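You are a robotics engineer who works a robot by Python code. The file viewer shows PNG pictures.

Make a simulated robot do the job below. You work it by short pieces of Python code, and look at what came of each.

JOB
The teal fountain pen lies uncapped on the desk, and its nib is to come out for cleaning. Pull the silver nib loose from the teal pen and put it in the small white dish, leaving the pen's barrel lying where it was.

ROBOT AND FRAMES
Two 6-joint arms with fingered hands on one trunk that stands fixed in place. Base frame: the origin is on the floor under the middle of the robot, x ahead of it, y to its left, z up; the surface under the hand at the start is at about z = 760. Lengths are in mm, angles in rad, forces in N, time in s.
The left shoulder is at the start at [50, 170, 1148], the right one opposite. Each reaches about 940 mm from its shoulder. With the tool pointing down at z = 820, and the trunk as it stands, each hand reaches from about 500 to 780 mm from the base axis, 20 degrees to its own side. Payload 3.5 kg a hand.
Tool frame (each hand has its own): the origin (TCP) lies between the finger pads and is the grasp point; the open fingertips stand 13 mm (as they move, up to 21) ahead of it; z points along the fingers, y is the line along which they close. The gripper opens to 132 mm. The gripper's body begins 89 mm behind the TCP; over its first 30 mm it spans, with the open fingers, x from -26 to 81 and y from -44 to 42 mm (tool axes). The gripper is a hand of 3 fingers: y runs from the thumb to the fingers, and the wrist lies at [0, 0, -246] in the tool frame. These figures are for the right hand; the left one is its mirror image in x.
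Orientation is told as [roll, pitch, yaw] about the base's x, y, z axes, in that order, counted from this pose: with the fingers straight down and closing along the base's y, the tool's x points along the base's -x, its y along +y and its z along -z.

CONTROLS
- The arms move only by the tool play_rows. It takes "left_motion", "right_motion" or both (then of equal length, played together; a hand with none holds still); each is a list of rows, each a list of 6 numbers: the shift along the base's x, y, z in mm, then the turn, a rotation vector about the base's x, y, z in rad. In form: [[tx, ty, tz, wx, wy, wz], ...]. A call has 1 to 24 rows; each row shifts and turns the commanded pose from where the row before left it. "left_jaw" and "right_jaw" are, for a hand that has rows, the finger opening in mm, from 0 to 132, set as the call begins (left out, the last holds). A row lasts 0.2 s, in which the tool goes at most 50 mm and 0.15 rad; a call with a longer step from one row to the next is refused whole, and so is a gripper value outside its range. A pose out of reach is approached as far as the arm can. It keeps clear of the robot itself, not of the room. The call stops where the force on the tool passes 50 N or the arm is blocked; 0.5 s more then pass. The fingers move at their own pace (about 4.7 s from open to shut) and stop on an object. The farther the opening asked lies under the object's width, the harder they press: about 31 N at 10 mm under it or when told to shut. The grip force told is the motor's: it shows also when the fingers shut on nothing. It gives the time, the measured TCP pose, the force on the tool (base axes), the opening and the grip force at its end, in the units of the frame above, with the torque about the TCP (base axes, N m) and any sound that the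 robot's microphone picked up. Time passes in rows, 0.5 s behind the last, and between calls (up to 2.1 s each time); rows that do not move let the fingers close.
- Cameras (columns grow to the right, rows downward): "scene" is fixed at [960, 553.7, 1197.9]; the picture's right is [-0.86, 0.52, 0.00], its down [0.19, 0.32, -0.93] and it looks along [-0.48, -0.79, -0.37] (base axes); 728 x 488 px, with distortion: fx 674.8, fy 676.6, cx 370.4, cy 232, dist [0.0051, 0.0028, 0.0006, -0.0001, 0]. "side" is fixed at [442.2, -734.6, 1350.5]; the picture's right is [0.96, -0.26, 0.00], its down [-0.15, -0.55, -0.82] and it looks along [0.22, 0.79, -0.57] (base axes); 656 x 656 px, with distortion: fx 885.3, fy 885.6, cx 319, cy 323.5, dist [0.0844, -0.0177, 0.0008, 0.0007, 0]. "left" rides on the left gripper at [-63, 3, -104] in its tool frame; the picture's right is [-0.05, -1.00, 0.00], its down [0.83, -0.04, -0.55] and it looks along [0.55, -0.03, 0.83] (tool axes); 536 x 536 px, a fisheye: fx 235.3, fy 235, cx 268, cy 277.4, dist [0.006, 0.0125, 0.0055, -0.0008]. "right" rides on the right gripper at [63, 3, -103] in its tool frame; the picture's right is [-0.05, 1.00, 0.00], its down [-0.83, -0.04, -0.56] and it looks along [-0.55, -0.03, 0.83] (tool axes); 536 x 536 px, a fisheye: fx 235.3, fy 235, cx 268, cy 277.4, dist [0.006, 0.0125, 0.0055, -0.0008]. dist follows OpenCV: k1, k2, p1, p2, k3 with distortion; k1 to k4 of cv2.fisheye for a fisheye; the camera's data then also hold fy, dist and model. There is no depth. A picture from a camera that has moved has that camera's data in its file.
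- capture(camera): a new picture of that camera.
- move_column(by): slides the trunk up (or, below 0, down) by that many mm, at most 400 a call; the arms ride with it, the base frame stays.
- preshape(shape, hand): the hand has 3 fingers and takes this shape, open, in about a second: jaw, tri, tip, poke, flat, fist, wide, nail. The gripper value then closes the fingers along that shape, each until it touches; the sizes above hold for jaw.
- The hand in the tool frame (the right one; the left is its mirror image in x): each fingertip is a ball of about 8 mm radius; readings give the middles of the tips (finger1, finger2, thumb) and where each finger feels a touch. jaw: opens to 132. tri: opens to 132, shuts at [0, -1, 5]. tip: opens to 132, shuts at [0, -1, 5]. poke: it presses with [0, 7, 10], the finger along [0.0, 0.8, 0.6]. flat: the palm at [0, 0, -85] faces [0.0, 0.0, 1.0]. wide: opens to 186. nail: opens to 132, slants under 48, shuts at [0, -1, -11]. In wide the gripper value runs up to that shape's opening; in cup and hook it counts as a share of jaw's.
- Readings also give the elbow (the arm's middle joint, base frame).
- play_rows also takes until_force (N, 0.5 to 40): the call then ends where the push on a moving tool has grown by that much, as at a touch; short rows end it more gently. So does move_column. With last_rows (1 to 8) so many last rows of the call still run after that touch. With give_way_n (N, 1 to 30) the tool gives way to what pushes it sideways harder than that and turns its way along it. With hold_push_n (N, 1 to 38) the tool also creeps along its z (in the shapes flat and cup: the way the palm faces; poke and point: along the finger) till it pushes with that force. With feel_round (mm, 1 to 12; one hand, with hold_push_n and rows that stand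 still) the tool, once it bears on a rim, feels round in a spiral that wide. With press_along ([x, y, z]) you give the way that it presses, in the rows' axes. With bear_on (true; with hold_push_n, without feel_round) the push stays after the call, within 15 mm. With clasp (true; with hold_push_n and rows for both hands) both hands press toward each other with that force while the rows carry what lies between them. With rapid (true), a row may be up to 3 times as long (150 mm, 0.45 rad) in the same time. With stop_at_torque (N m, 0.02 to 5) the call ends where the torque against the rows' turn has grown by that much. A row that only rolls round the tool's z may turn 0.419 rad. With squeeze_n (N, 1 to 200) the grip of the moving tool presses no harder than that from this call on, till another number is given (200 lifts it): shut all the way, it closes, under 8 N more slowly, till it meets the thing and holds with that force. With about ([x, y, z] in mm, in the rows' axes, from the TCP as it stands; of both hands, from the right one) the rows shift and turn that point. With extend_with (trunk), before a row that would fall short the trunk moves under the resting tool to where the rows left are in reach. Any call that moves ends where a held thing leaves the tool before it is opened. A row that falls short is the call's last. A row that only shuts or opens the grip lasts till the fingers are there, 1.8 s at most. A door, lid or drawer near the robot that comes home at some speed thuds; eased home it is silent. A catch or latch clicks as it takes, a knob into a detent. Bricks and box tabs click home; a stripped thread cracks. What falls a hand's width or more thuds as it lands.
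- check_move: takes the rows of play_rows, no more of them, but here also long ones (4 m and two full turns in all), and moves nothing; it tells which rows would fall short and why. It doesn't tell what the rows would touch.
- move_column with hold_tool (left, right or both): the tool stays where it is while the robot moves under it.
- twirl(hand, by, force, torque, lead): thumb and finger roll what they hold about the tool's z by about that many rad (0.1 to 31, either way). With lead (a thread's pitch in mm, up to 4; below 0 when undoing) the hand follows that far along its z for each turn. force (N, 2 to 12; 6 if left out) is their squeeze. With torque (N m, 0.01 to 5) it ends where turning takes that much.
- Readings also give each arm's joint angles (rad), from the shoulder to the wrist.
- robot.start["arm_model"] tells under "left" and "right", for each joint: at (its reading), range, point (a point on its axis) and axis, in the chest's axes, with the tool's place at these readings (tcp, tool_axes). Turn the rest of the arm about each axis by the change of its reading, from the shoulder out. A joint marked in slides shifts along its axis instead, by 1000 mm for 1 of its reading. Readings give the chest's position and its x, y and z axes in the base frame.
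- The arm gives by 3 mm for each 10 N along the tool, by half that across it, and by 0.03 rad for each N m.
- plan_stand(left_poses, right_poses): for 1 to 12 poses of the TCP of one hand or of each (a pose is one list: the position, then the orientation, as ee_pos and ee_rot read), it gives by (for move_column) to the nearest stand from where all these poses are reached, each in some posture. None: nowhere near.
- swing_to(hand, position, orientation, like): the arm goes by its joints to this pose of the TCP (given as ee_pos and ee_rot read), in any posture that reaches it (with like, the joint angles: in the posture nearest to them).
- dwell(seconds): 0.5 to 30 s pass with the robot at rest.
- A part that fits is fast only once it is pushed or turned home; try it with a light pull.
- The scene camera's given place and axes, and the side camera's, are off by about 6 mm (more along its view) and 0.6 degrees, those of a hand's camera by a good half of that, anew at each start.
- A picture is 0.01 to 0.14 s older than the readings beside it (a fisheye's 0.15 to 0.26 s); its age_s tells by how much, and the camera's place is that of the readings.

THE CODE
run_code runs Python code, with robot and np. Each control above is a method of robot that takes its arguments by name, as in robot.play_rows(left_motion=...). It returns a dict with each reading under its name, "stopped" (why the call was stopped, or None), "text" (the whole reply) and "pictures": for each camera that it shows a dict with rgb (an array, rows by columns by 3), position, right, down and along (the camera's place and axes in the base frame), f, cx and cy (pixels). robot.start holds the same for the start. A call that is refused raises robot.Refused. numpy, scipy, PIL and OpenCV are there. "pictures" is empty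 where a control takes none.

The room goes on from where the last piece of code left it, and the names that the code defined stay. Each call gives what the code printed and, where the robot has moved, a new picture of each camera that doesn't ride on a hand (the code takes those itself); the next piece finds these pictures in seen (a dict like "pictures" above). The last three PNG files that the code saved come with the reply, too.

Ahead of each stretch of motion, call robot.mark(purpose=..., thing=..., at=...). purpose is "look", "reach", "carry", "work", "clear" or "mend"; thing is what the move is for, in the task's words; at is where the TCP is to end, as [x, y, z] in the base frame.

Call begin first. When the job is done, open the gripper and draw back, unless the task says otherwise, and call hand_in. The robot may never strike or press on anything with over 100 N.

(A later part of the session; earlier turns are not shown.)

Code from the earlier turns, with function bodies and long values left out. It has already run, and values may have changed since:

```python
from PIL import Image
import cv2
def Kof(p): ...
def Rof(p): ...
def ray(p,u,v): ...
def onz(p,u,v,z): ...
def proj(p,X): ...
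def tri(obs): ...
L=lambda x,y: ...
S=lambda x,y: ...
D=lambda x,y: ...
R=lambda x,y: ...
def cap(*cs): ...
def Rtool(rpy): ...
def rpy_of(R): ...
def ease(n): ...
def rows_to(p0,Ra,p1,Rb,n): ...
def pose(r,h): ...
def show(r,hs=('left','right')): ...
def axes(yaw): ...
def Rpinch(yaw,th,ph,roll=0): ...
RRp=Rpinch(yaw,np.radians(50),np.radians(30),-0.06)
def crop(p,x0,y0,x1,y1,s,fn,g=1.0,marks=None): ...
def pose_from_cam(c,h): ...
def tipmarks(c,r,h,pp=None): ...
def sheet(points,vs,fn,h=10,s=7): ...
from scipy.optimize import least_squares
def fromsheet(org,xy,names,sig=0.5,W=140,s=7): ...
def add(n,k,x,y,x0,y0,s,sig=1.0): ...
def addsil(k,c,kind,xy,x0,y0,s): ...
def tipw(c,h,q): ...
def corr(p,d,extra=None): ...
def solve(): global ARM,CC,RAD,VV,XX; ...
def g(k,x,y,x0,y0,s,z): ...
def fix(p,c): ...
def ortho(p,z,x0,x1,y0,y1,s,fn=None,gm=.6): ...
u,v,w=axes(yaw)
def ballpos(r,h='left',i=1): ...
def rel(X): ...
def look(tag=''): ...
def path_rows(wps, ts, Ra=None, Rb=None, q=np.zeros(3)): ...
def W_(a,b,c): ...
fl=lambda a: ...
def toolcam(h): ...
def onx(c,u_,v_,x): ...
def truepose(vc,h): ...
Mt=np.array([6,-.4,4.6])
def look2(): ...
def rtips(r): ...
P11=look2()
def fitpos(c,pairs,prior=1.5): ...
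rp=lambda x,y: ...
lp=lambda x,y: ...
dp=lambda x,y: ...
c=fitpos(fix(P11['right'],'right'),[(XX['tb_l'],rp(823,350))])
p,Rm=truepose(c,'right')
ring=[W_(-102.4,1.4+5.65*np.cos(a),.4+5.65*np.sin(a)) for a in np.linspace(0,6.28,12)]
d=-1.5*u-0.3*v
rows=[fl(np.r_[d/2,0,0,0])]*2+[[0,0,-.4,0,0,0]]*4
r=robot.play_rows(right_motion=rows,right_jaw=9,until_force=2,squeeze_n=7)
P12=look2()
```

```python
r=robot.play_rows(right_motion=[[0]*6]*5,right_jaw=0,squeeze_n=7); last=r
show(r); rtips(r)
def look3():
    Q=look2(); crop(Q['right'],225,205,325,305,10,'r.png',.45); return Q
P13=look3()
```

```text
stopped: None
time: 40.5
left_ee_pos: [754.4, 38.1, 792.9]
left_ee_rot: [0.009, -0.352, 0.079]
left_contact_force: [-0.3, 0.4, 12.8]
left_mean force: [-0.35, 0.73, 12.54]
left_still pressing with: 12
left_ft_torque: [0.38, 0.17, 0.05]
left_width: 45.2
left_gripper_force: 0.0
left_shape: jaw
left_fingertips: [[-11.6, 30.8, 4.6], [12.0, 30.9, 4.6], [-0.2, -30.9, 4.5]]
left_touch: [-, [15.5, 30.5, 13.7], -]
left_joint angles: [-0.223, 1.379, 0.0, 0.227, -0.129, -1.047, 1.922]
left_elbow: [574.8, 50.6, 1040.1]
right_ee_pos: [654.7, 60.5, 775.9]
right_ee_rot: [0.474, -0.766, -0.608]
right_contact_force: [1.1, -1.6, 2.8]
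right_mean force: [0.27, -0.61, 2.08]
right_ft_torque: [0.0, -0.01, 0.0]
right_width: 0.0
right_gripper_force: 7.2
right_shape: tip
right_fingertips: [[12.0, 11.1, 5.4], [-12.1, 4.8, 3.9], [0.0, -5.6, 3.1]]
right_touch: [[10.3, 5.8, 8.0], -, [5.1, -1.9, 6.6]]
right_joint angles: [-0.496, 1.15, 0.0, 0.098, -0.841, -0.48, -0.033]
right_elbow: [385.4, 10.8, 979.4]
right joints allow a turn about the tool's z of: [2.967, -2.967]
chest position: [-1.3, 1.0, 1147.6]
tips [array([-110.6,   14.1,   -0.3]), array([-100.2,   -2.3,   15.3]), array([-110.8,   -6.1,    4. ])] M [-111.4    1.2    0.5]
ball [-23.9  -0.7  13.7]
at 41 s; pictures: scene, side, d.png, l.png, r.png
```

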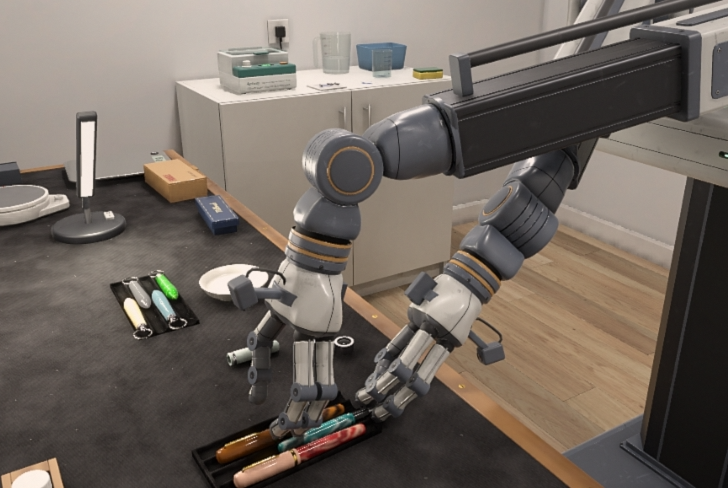

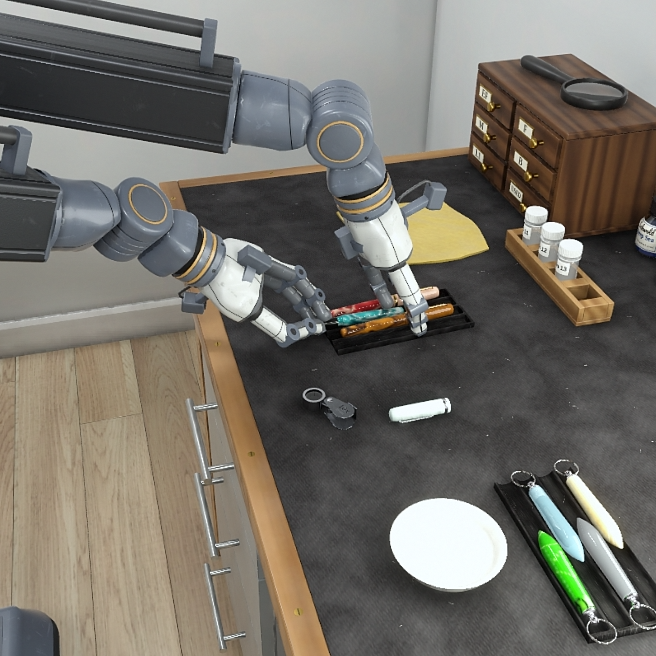

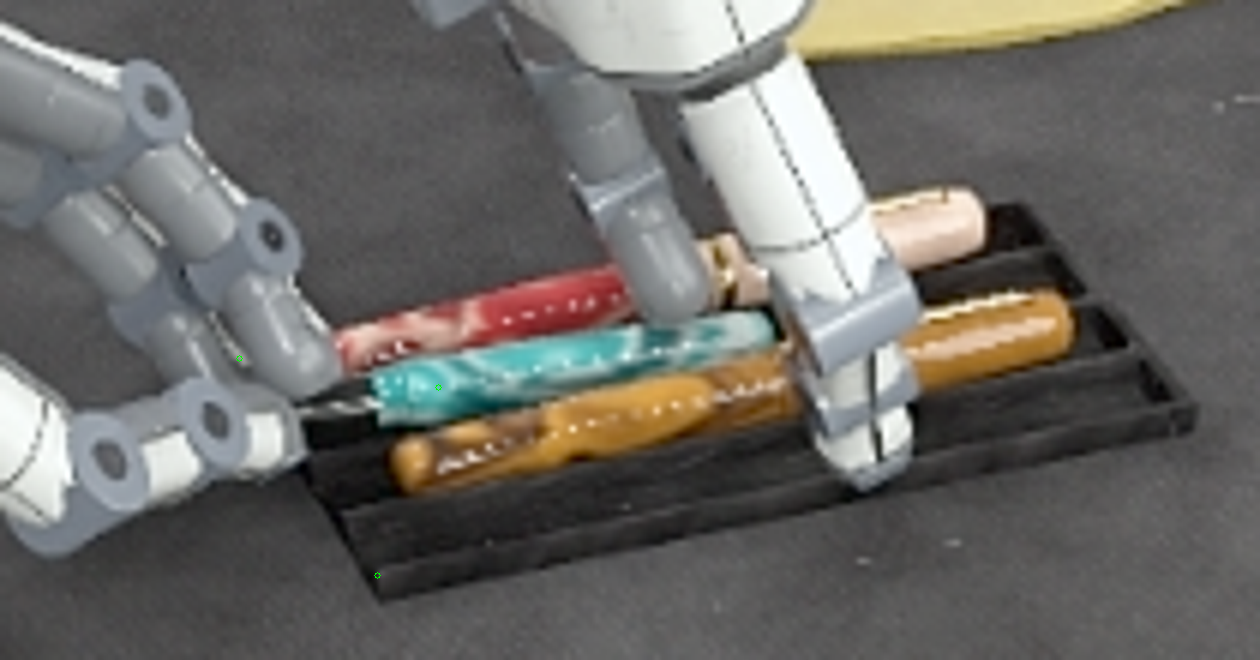

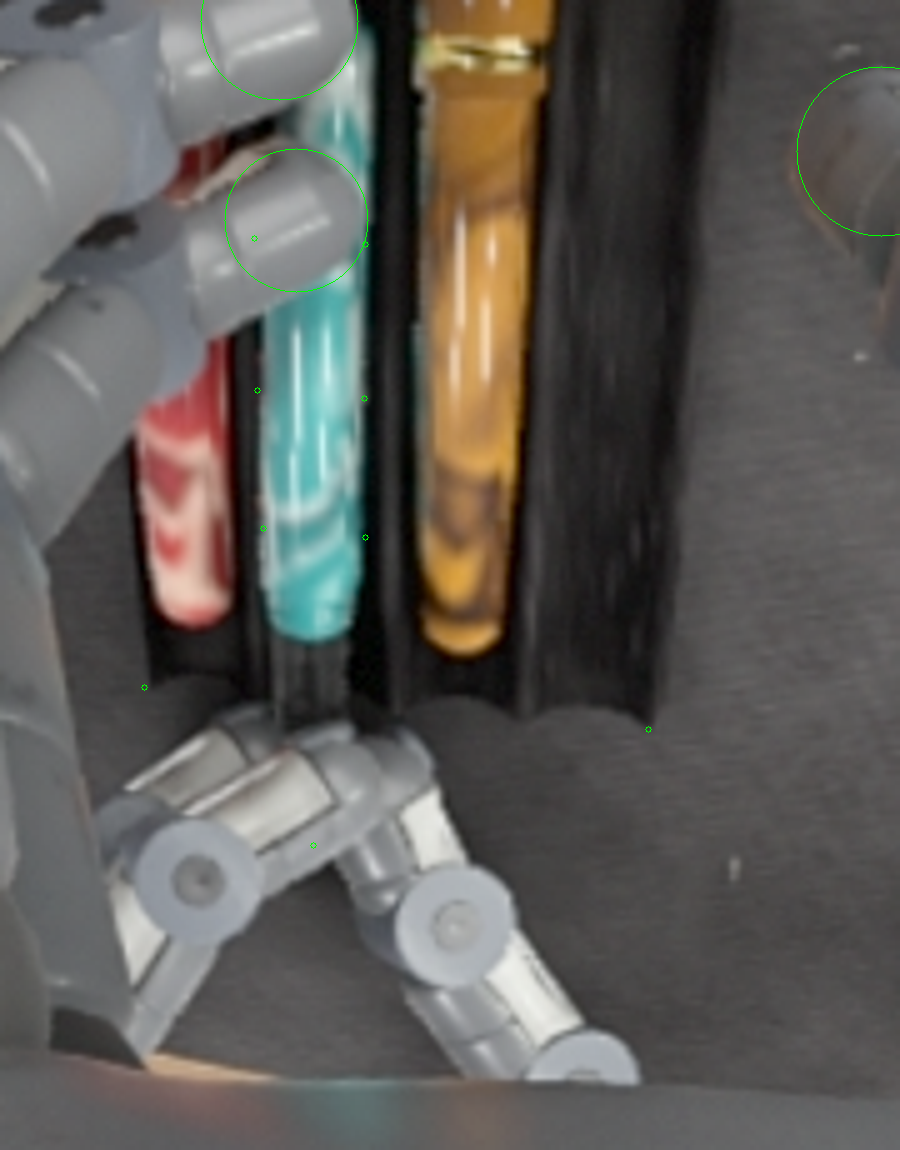

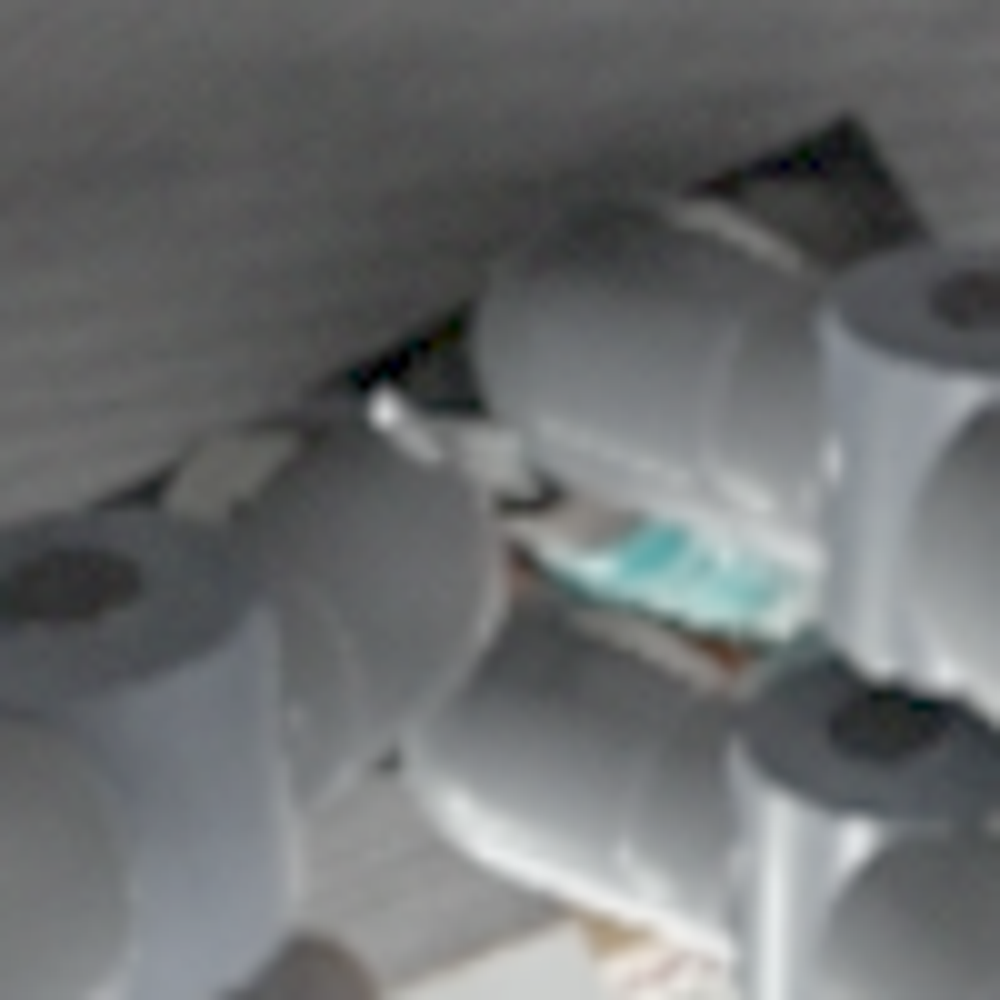

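```python
pd=-u+0.025*v+0.03*w
pR=np.array(last['right_ee_pos'])
robot.mark(purpose="work",thing="silver nib",at=fl(pR+26*pd))
rows=[[0]*6]*2+[fl(np.r_[pd*k,0,0,0]) for k in (.6,.8,1,1,1,1,1,.8)]
r=robot.play_rows(right_motion=rows,right_jaw=0,squeeze_n=13); last=r
show(r); rtips(r)
P14=look3()
```

```text
stopped: None
time: 43.0
left_ee_pos: [753.6, 37.6, 791.7]
left_ee_rot: [0.007, -0.352, 0.081]
left_contact_force: [0.8, -0.5, 11.3]
left_still pressing with: 12
left_ft_torque: [0.32, 0.13, -0.04]
left_width: 44.7
left_gripper_force: 0.0
left_shape: jaw
left_fingertips: [[-11.6, 30.8, 4.6], [12.2, 29.0, 4.1], [-0.2, -30.9, 4.5]]
left_touch: [-, [15.5, 28.5, 13.8], -]
left_joint angles: [-0.223, 1.379, 0.0, 0.227, -0.127, -1.045, 1.922]
left_elbow: [574.8, 50.6, 1040.1]
right_ee_pos: [648.1, 59.9, 778.9]
right_ee_rot: [0.476, -0.764, -0.611]
right_contact_force: [3.5, -0.9, 5.4]
right_ft_torque: [0.03, -0.05, -0.05]
right_width: 0.0
right_gripper_force: 13.0
right_shape: tip
right_fingertips: [[12.7, 6.1, 5.4], [-11.4, 3.6, 2.8], [0.0, -2.4, 2.4]]
right_touch: [[12.1, 3.1, 10.0], -, [0.3, -0.7, 7.9]]
right_joint angles: [-0.503, 1.147, 0.0, 0.093, -0.857, -0.48, -0.012]
right_elbow: [378.3, 11.7, 976.9]
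right joints allow a turn about the tool's z of: [2.967, -2.967]
chest position: [-1.2, 0.8, 1147.6]
heard: pop
tips [array([-119.2,    9.9,    0.6]), array([-108.4,   -3.2,   18.1]), array([-117. ,   -3.3,    8.5])] M [-118.1    1.1    3.6]
ball [-24.9   0.3  13.7]
at 44 s; pictures: scene, side, d.png, l.png, r.png
```

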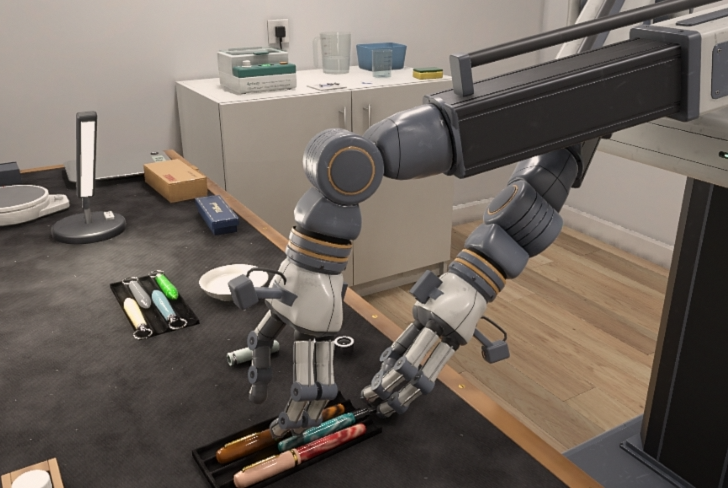

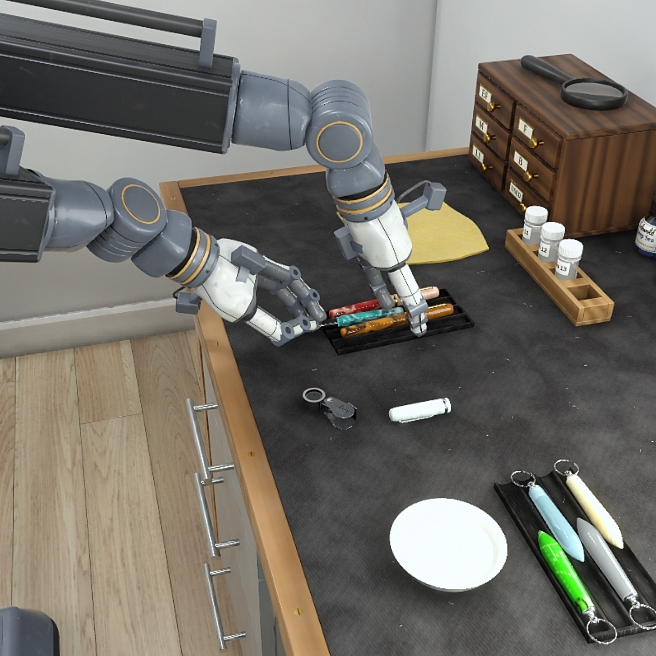

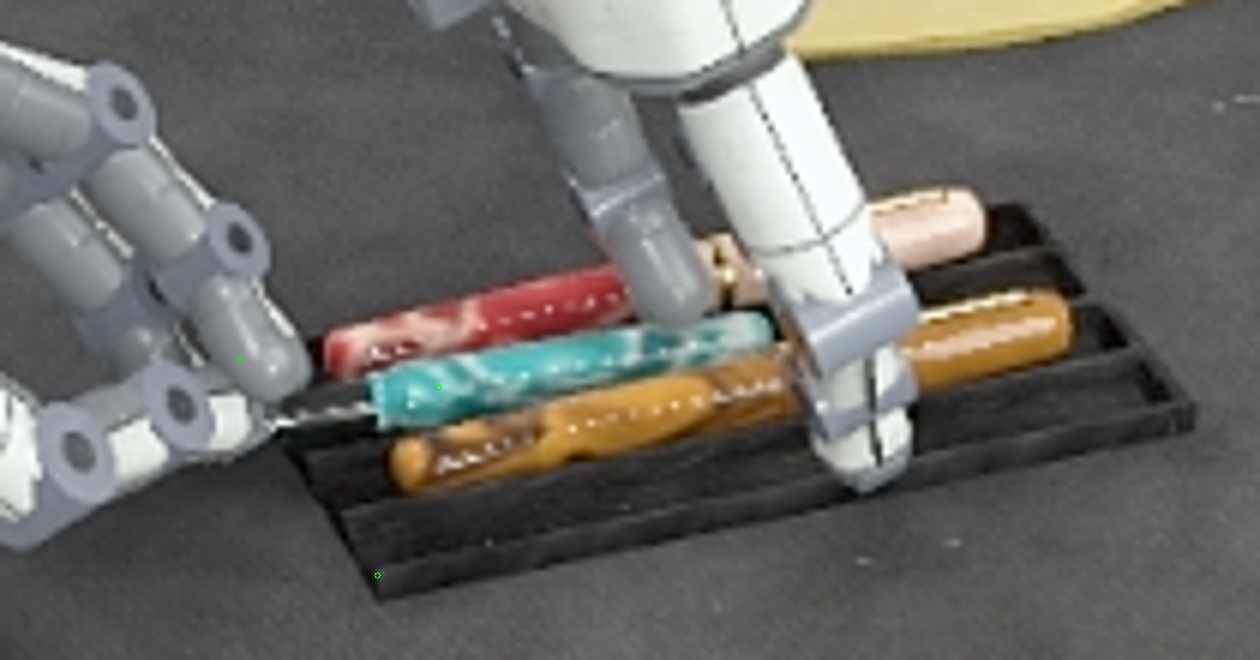

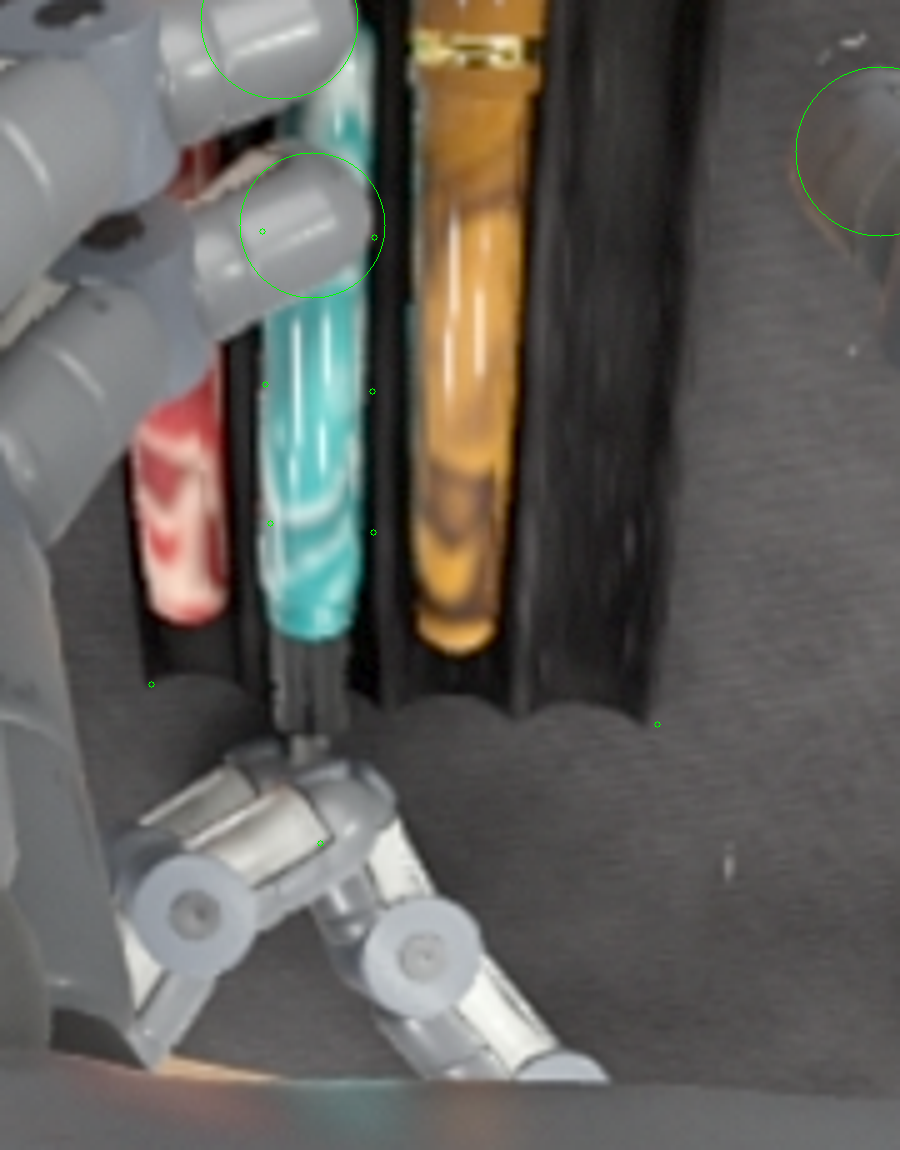

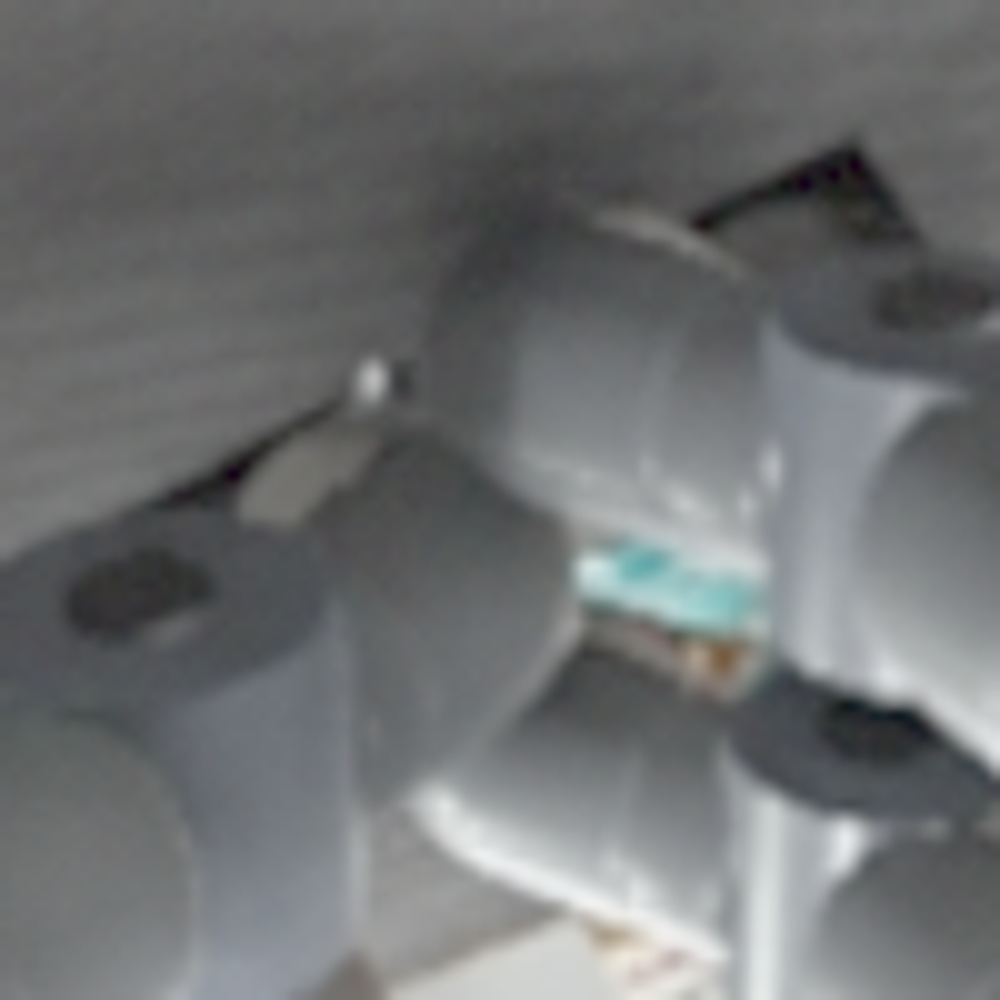

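```python
def capn(c,n=6):
    ps=[robot.capture(camera=c)['pictures'][c] for i in range(n)]
    q=dict(ps[0]); q['rgb']=np.mean([p['rgb'].astype(float) for p in ps],0); return q
A={c:capn(c) for c in ('right','scene','side')}
crop(A['right'],225,205,315,285,12,'r.png',.4)
crop(A['scene'],340,375,420,435,14,'s.png',.55)
crop(A['side'],285,295,355,350,15,'d.png',.55)
```

```text
at 44 s; pictures: r.png, s.png, d.png
```

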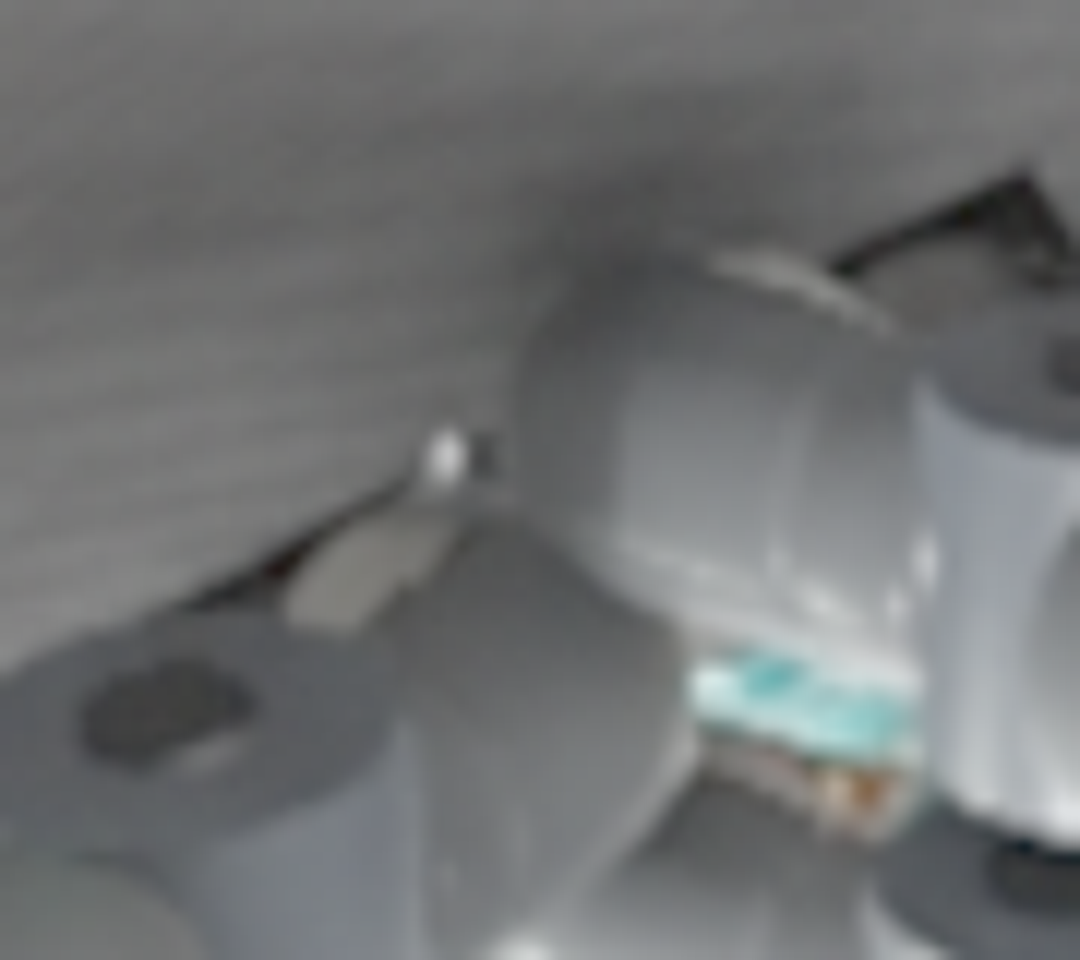

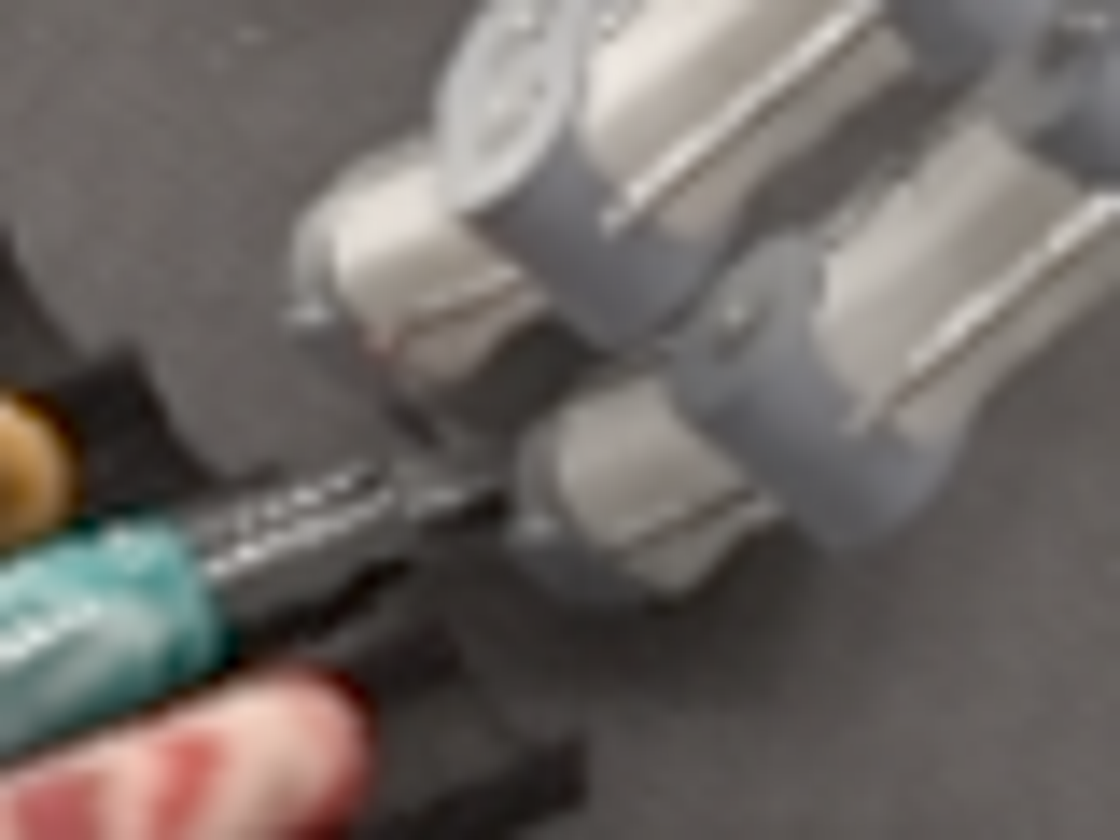

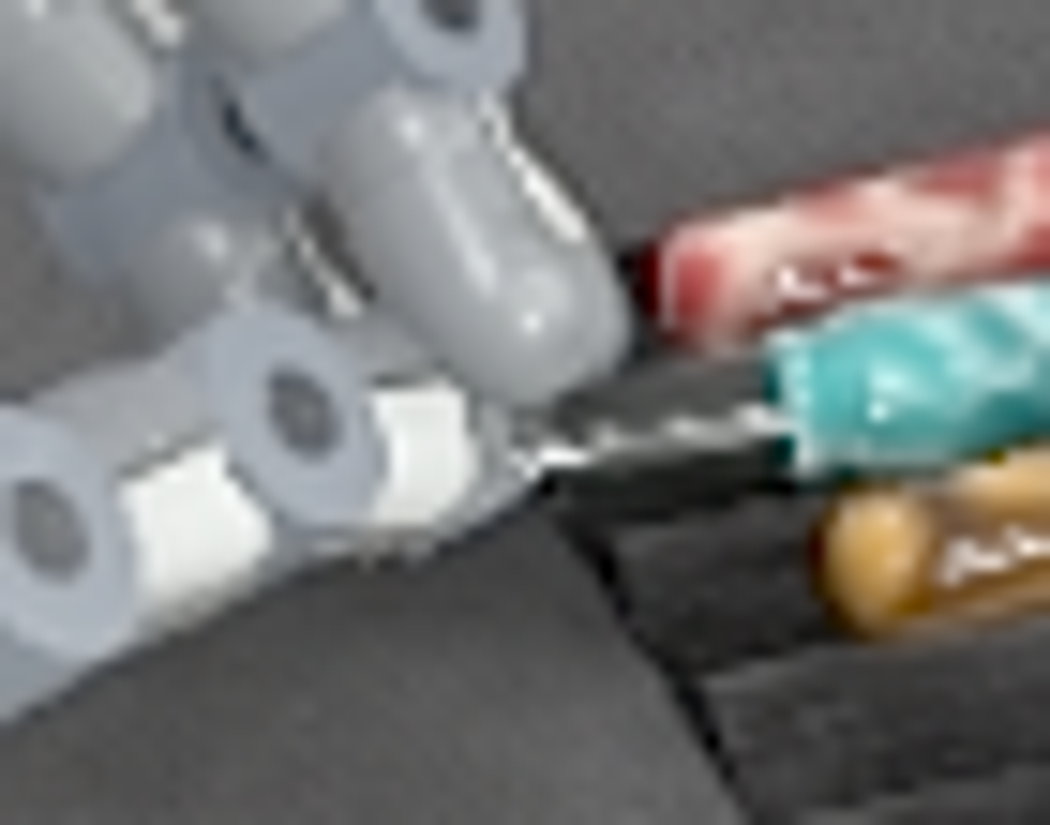

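```python
rows=[fl(np.r_[pd*k,0,0,0]) for k in (0,.5,1.5,2.5,3,3.5,3.5,3,2,1)]
r=robot.play_rows(right_motion=rows,squeeze_n=5); last=r
show(r); rtips(r)
P15=look3()
crop(P15['scene'],340,365,440,440,11,'d.png',.55)
```

```text
stopped: None
time: 46.0
left_ee_pos: [753.6, 37.8, 791.7]
left_ee_rot: [0.007, -0.352, 0.079]
left_contact_force: [-0.1, -0.4, 11.1]
left_still pressing with: 12
left_ft_torque: [0.38, 0.13, 0.02]
left_width: 45.3
left_gripper_force: 0.0
left_shape: jaw
left_fingertips: [[-11.6, 30.8, 4.6], [12.1, 32.0, 4.8], [-0.2, -30.9, 4.5]]
left_touch: [-, [16.0, 32.1, 13.9], -]
left_joint angles: [-0.223, 1.377, 0.0, 0.227, -0.127, -1.045, 1.92]
left_elbow: [572.9, 51.9, 1041.4]
right_ee_pos: [627.2, 59.4, 779.4]
right_ee_rot: [0.478, -0.764, -0.611]
right_contact_force: [1.5, -0.2, 5.7]
right_ft_torque: [0.0, -0.06, -0.01]
right_width: 0.0
right_gripper_force: 3.4
right_shape: tip
right_fingertips: [[12.5, 6.0, 4.7], [-12.4, 5.1, 3.7], [-0.1, -3.9, 3.1]]
right_touch: [[13.9, 3.3, 12.1], -, -]
right_joint angles: [-0.522, 1.133, 0.0, 0.075, -0.888, -0.483, 0.035]
right_elbow: [356.7, 10.4, 982.0]
right joints allow a turn about the tool's z of: [2.967, -2.967]
chest position: [-1.3, 0.9, 1147.6]
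heard: snap
tips [array([-140.5,   10.7,    1.6]), array([-127.6,   -1.4,   19.2]), array([-137.8,   -3.8,    8.1])] M [-138.9    2.1    4.1]
ball [-24.8   0.6  13.8]
at 46 s; pictures: scene, side, l.png, r.png, d.png
```

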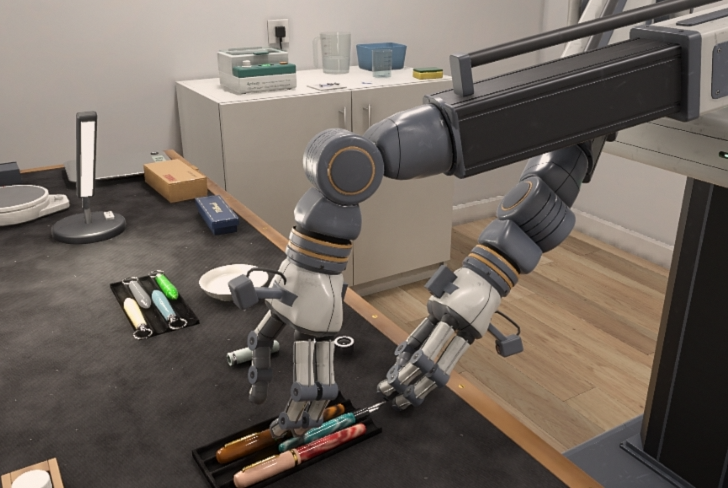

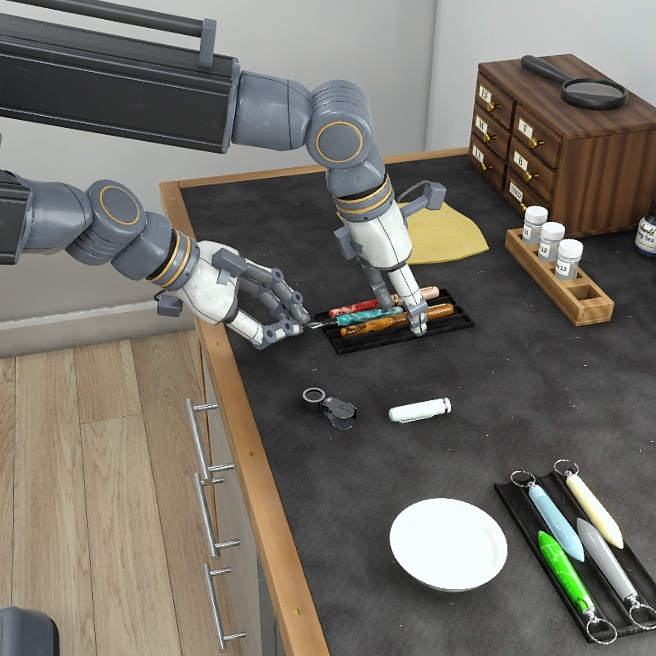

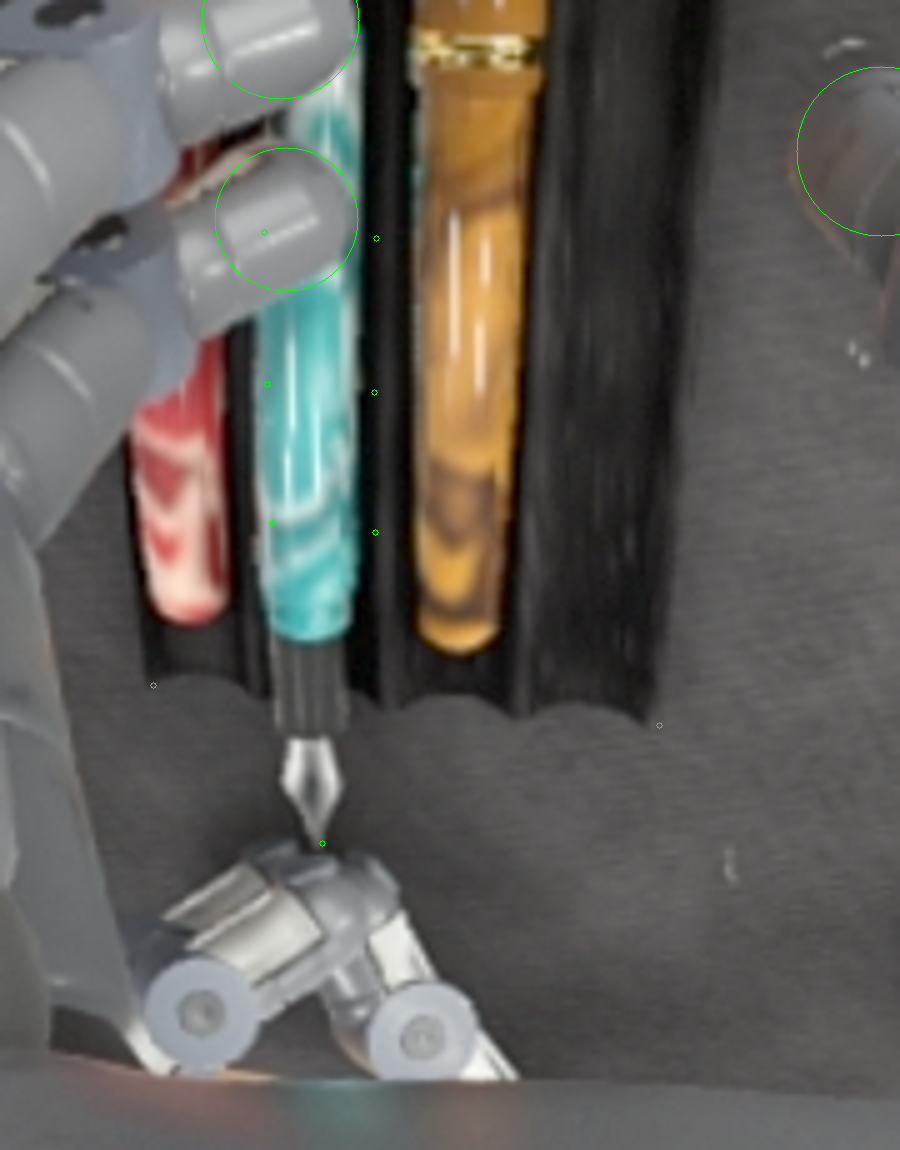

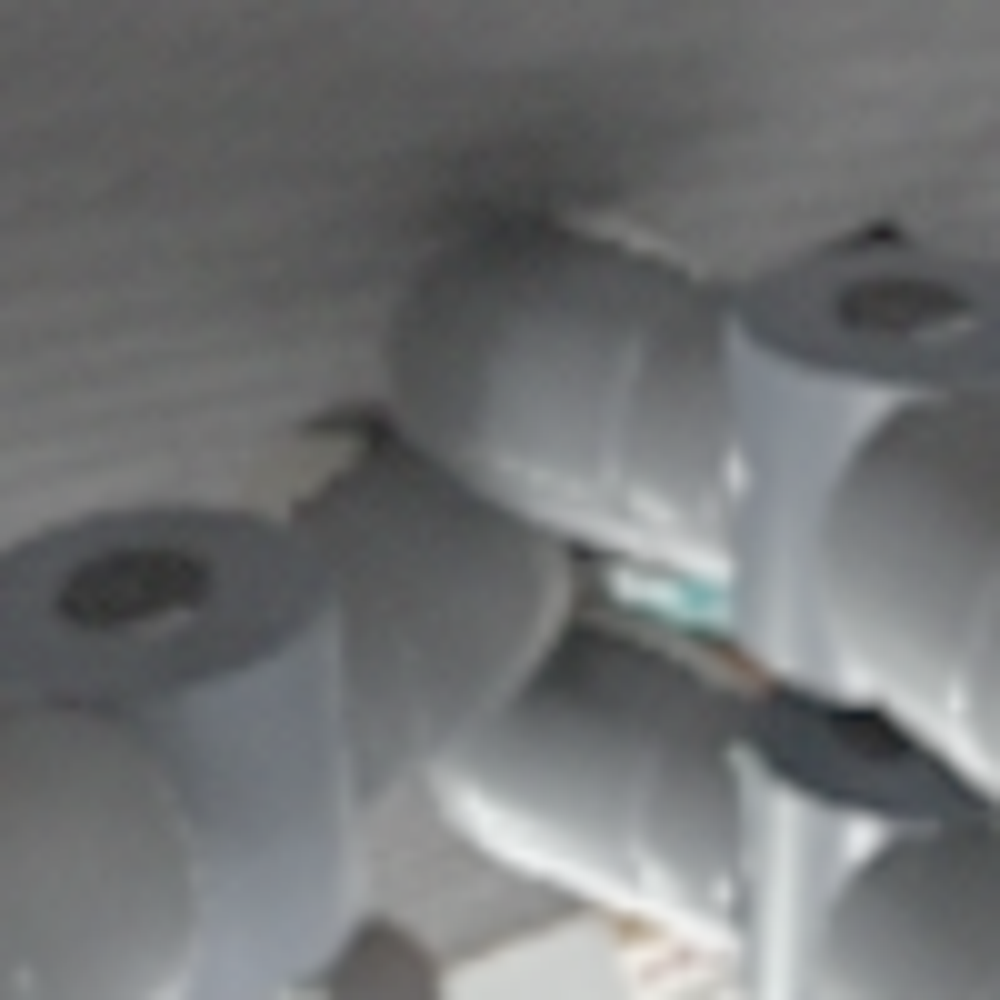

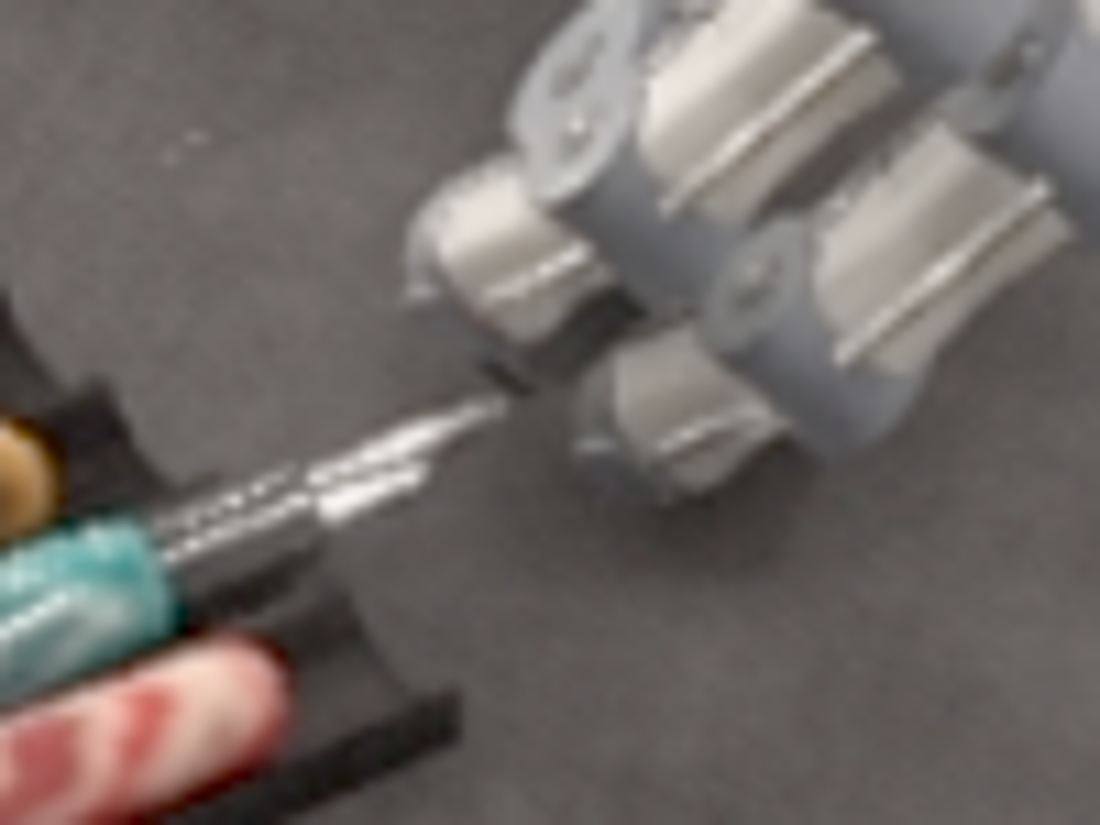

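```python
crop(P15['scene'],460,290,550,380,10,'s.png',.8)
crop(P15['side'],140,265,320,365,7,'d.png',.8)
print(pose_from_cam(P15['right'],'right')[0])
```

```text
[625.56009077  61.36691443 777.38739382]
at 46 s; pictures: s.png, d.png
```

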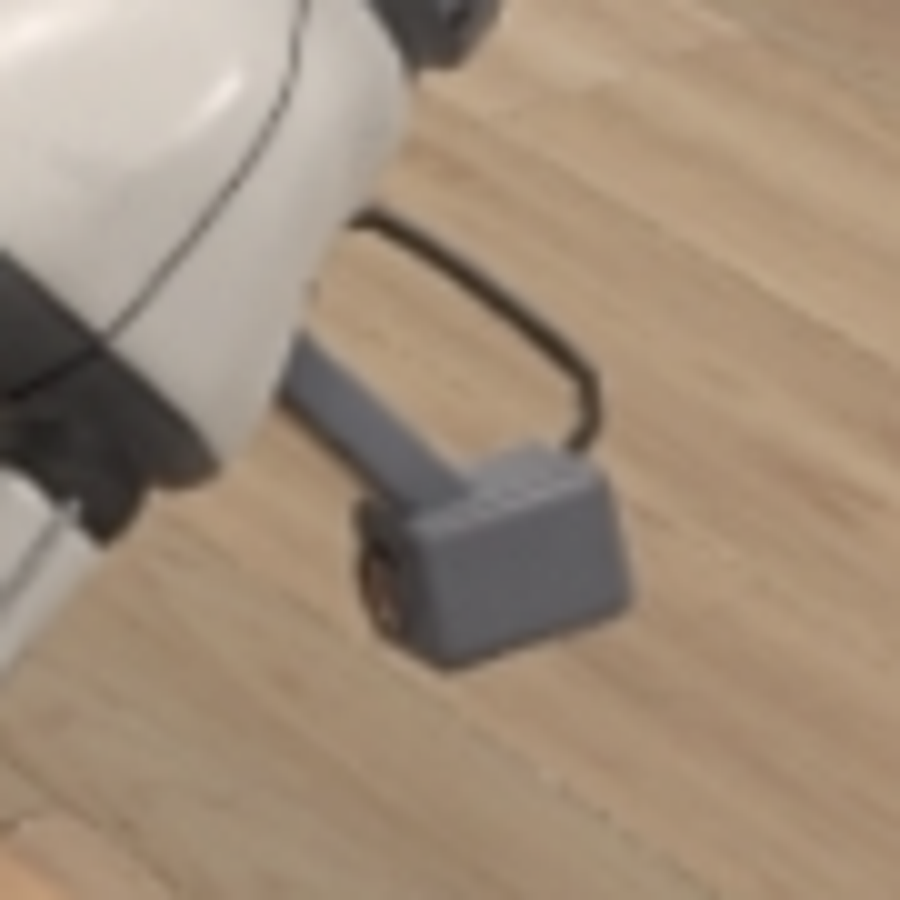

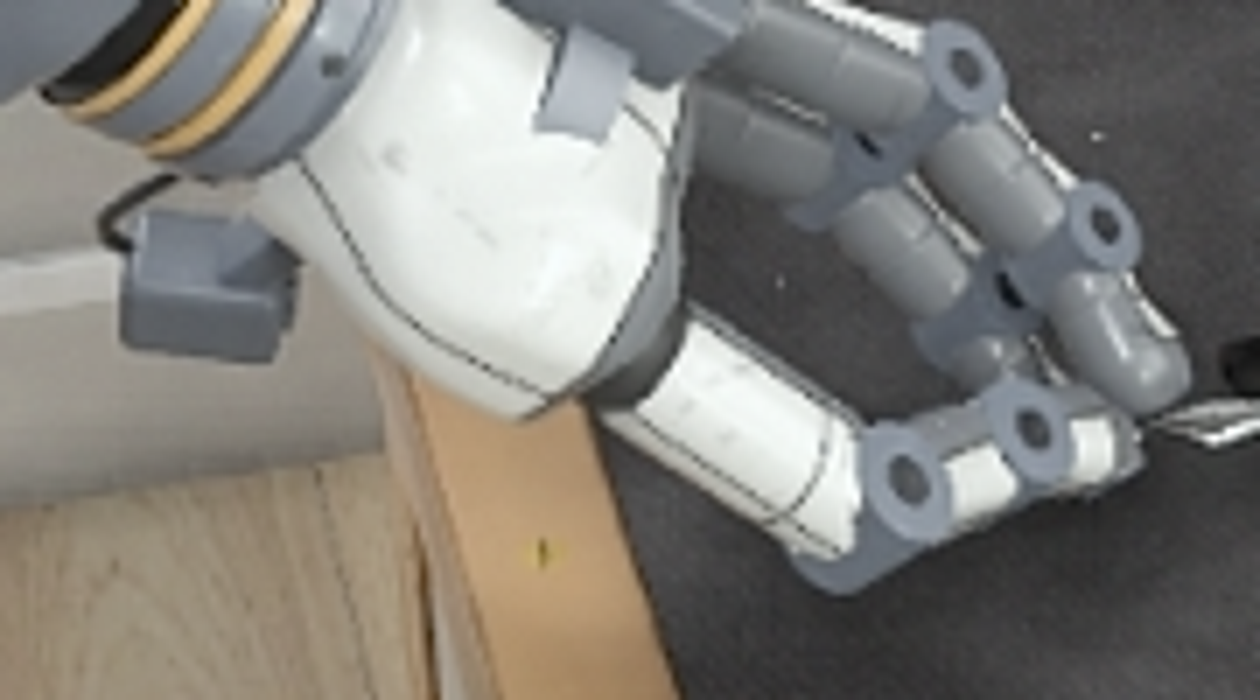

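```python
cr=toolcam('right')
print('P13 Tdist',onx(cr,225+6.5-.5,205+58.5-.5,9.8).round(1),'P11',onx(cr,205+75/8-.5,170+757/8-.5,9.8).round(1))
def sph(c,u_,v_,x): return onx(c,u_,v_,x)
print('P13 T',sph(cr,225+33.5,205+58.5,0).round(1),'F1',sph(cr,225+63,205+35.5,12).round(1))
im=np.hstack([cv2.resize((255*(Q['right']['rgb'][200:340,120:300]/255.)**.5).astype(np.uint8),None,fx=3.5,fy=3.5,interpolation=cv2.INTER_CUBIC) for Q in (P12,P13)]); Image.fromarray(im).save('r.png')
def model(state):
    if state=='open': T,F,F2,Td,Tm=[0,-12,4],[12,11,5.3],[-12,11,5.3],[0,-23,-15],[0,-44,-42]
    else: T,F,F2,Td,Tm=[0,-5.6,3.3],[12,11,5.3],[-12,4.8,4],[0,-19,-14.5],[0,-41,-41]
    return [np.array(a,float) for a in (T,F,F2,Td,Tm)]
def report(Rm,state):
    T,F,F2,Td,Tm=model(state); M=(T+F)/2; B=np.array([u,v,w])@Rm
    f=lambda q:B@(np.array(q)-M); sx=abs(B[2,0]); 
    low=dict(Tn=f(T+[4.5,-2.5,11.3])[2],Fn=f(F+[4.5,1,10.9])[2],Td=f(Td)[2]-9.8*sx-8.3*np.sqrt(1-sx*sx),Tm=f(Tm)[2]-11.5*sx-10*np.sqrt(1-sx*sx),cam=f([77,-9,-102.6])[2],body=f([20,-44,-92])[2])
    print(' ',state,'T',f(T).round(1),'F2',f(F2).round(1),'F2nail',f(F2+[4.5,0,10.9]).round(1),{k:round(x,1) for k,x in low.items()})
for th,ph,ro in [(50,30,-.06),(55,34,-.03),(57,34,-.03),(57,34,.02),(60,32,0)]:
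    print(th,ph,ro); Rm=Rpinch(0.045,np.radians(th),np.radians(ph),ro)
    report(Rm,'open');report(Rm,'shut')
```

```text
P13 Tdist [  9.8 -17.4 -14.2] P11 [  9.8 -25.6 -14.4]
P13 T [ 0.  -5.8  0.9] F1 [12.  10.3  2.7]
50 30 -0.06
  open T [ -1.2 -12.9   0.8] F2 [14.3  1.5 15.8] F2nail [20.1  3.   5.7] {'Tn': np.float64(-10.4), 'Fn': np.float64(-10.5), 'Td': np.float64(-3.4), 'Tm': np.float64(4.5), 'cam': np.float64(16.9), 'body': np.float64(38.0)}
  shut T [ -0.4 -10.1   2.1] F2 [10.3 -6.7 13.3] F2nail [16.2 -5.2  3.2] {'Tn': np.float64(-9.1), 'Fn': np.float64(-11.8), 'Td': np.float64(-3.7), 'Tm': np.float64(3.6), 'cam': np.float64(15.6), 'body': np.float64(36.7)}
55 34 -0.03
  open T [ -1.7 -12.9  -0.4] F2 [12.8 -0.4 17.1] F2nail [19.6  1.7  7.7] {'Tn': np.float64(-11.1), 'Fn': np.float64(-8.5), 'Td': np.float64(-7.1), 'Tm': np.float64(-3.1), 'cam': np.float64(8.4), 'body': np.float64(26.8)}
  shut T [ -0.9 -10.2   1.2] F2 [ 8.8 -8.2 13.6] F2nail [15.6 -6.1  4.2] {'Tn': np.float64(-9.5), 'Fn': np.float64(-10.1), 'Td': np.float64(-7.2), 'Tm': np.float64(-4.0), 'cam': np.float64(6.8), 'body': np.float64(25.3)}
57 34 -0.03
  open T [ -1.7 -12.9  -0.5] F2 [12.2 -0.3 17.6] F2nail [19.3  1.7  8.4] {'Tn': np.float64(-10.9), 'Fn': np.float64(-8.2), 'Td': np.float64(-7.8), 'Tm': np.float64(-4.9), 'cam': np.float64(4.1), 'body': np.float64(23.3)}
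  shut T [ -0.9 -10.2   1.1] F2 [ 8.3 -8.1 13.9] F2nail [15.5 -6.1  4.8] {'Tn': np.float64(-9.3), 'Fn': np.float64(-9.8), 'Td': np.float64(-7.9), 'Tm': np.float64(-5.7), 'cam': np.float64(2.5), 'body': np.float64(21.7)}
57 34 0.02
  open T [ -1.7 -12.8  -1.1] F2 [12.1 -1.2 17.5] F2nail [19.3  1.3  8.5] {'Tn': np.float64(-11.6), 'Fn': np.float64(-7.4), 'Td': np.float64(-8.9), 'Tm': np.float64(-6.8), 'cam': np.float64(5.7), 'body': np.float64(21.9)}
  shut T [ -0.9 -10.2   0.6] F2 [ 8.3 -8.8 13.5] F2nail [15.5 -6.3  4.5] {'Tn': np.float64(-9.8), 'Fn': np.float64(-9.1), 'Td': np.float64(-9.0), 'Tm': np.float64(-7.6), 'cam': np.float64(4.0), 'body': np.float64(20.2)}
60 32 0
  open T [ -1.4 -12.9  -0.5] F2 [11.2 -0.1 18.2] F2nail [18.8  2.1  9.4] {'Tn': np.float64(-10.6), 'Fn': np.float64(-7.7), 'Td': np.float64(-8.9), 'Tm': np.float64(-7.5), 'cam': np.float64(-2.4), 'body': np.float64(18.1)}
  shut T [ -0.8 -10.2   1.1] F2 [ 7.7 -8.  14.3] F2nail [15.3 -5.8  5.6] {'Tn': np.float64(-9.0), 'Fn': np.float64(-9.4), 'Td': np.float64(-9.0), 'Tm': np.float64(-8.2), 'cam': np.float64(-4.1), 'body': np.float64(16.4)}
at 46 s; pictures: r.png
```

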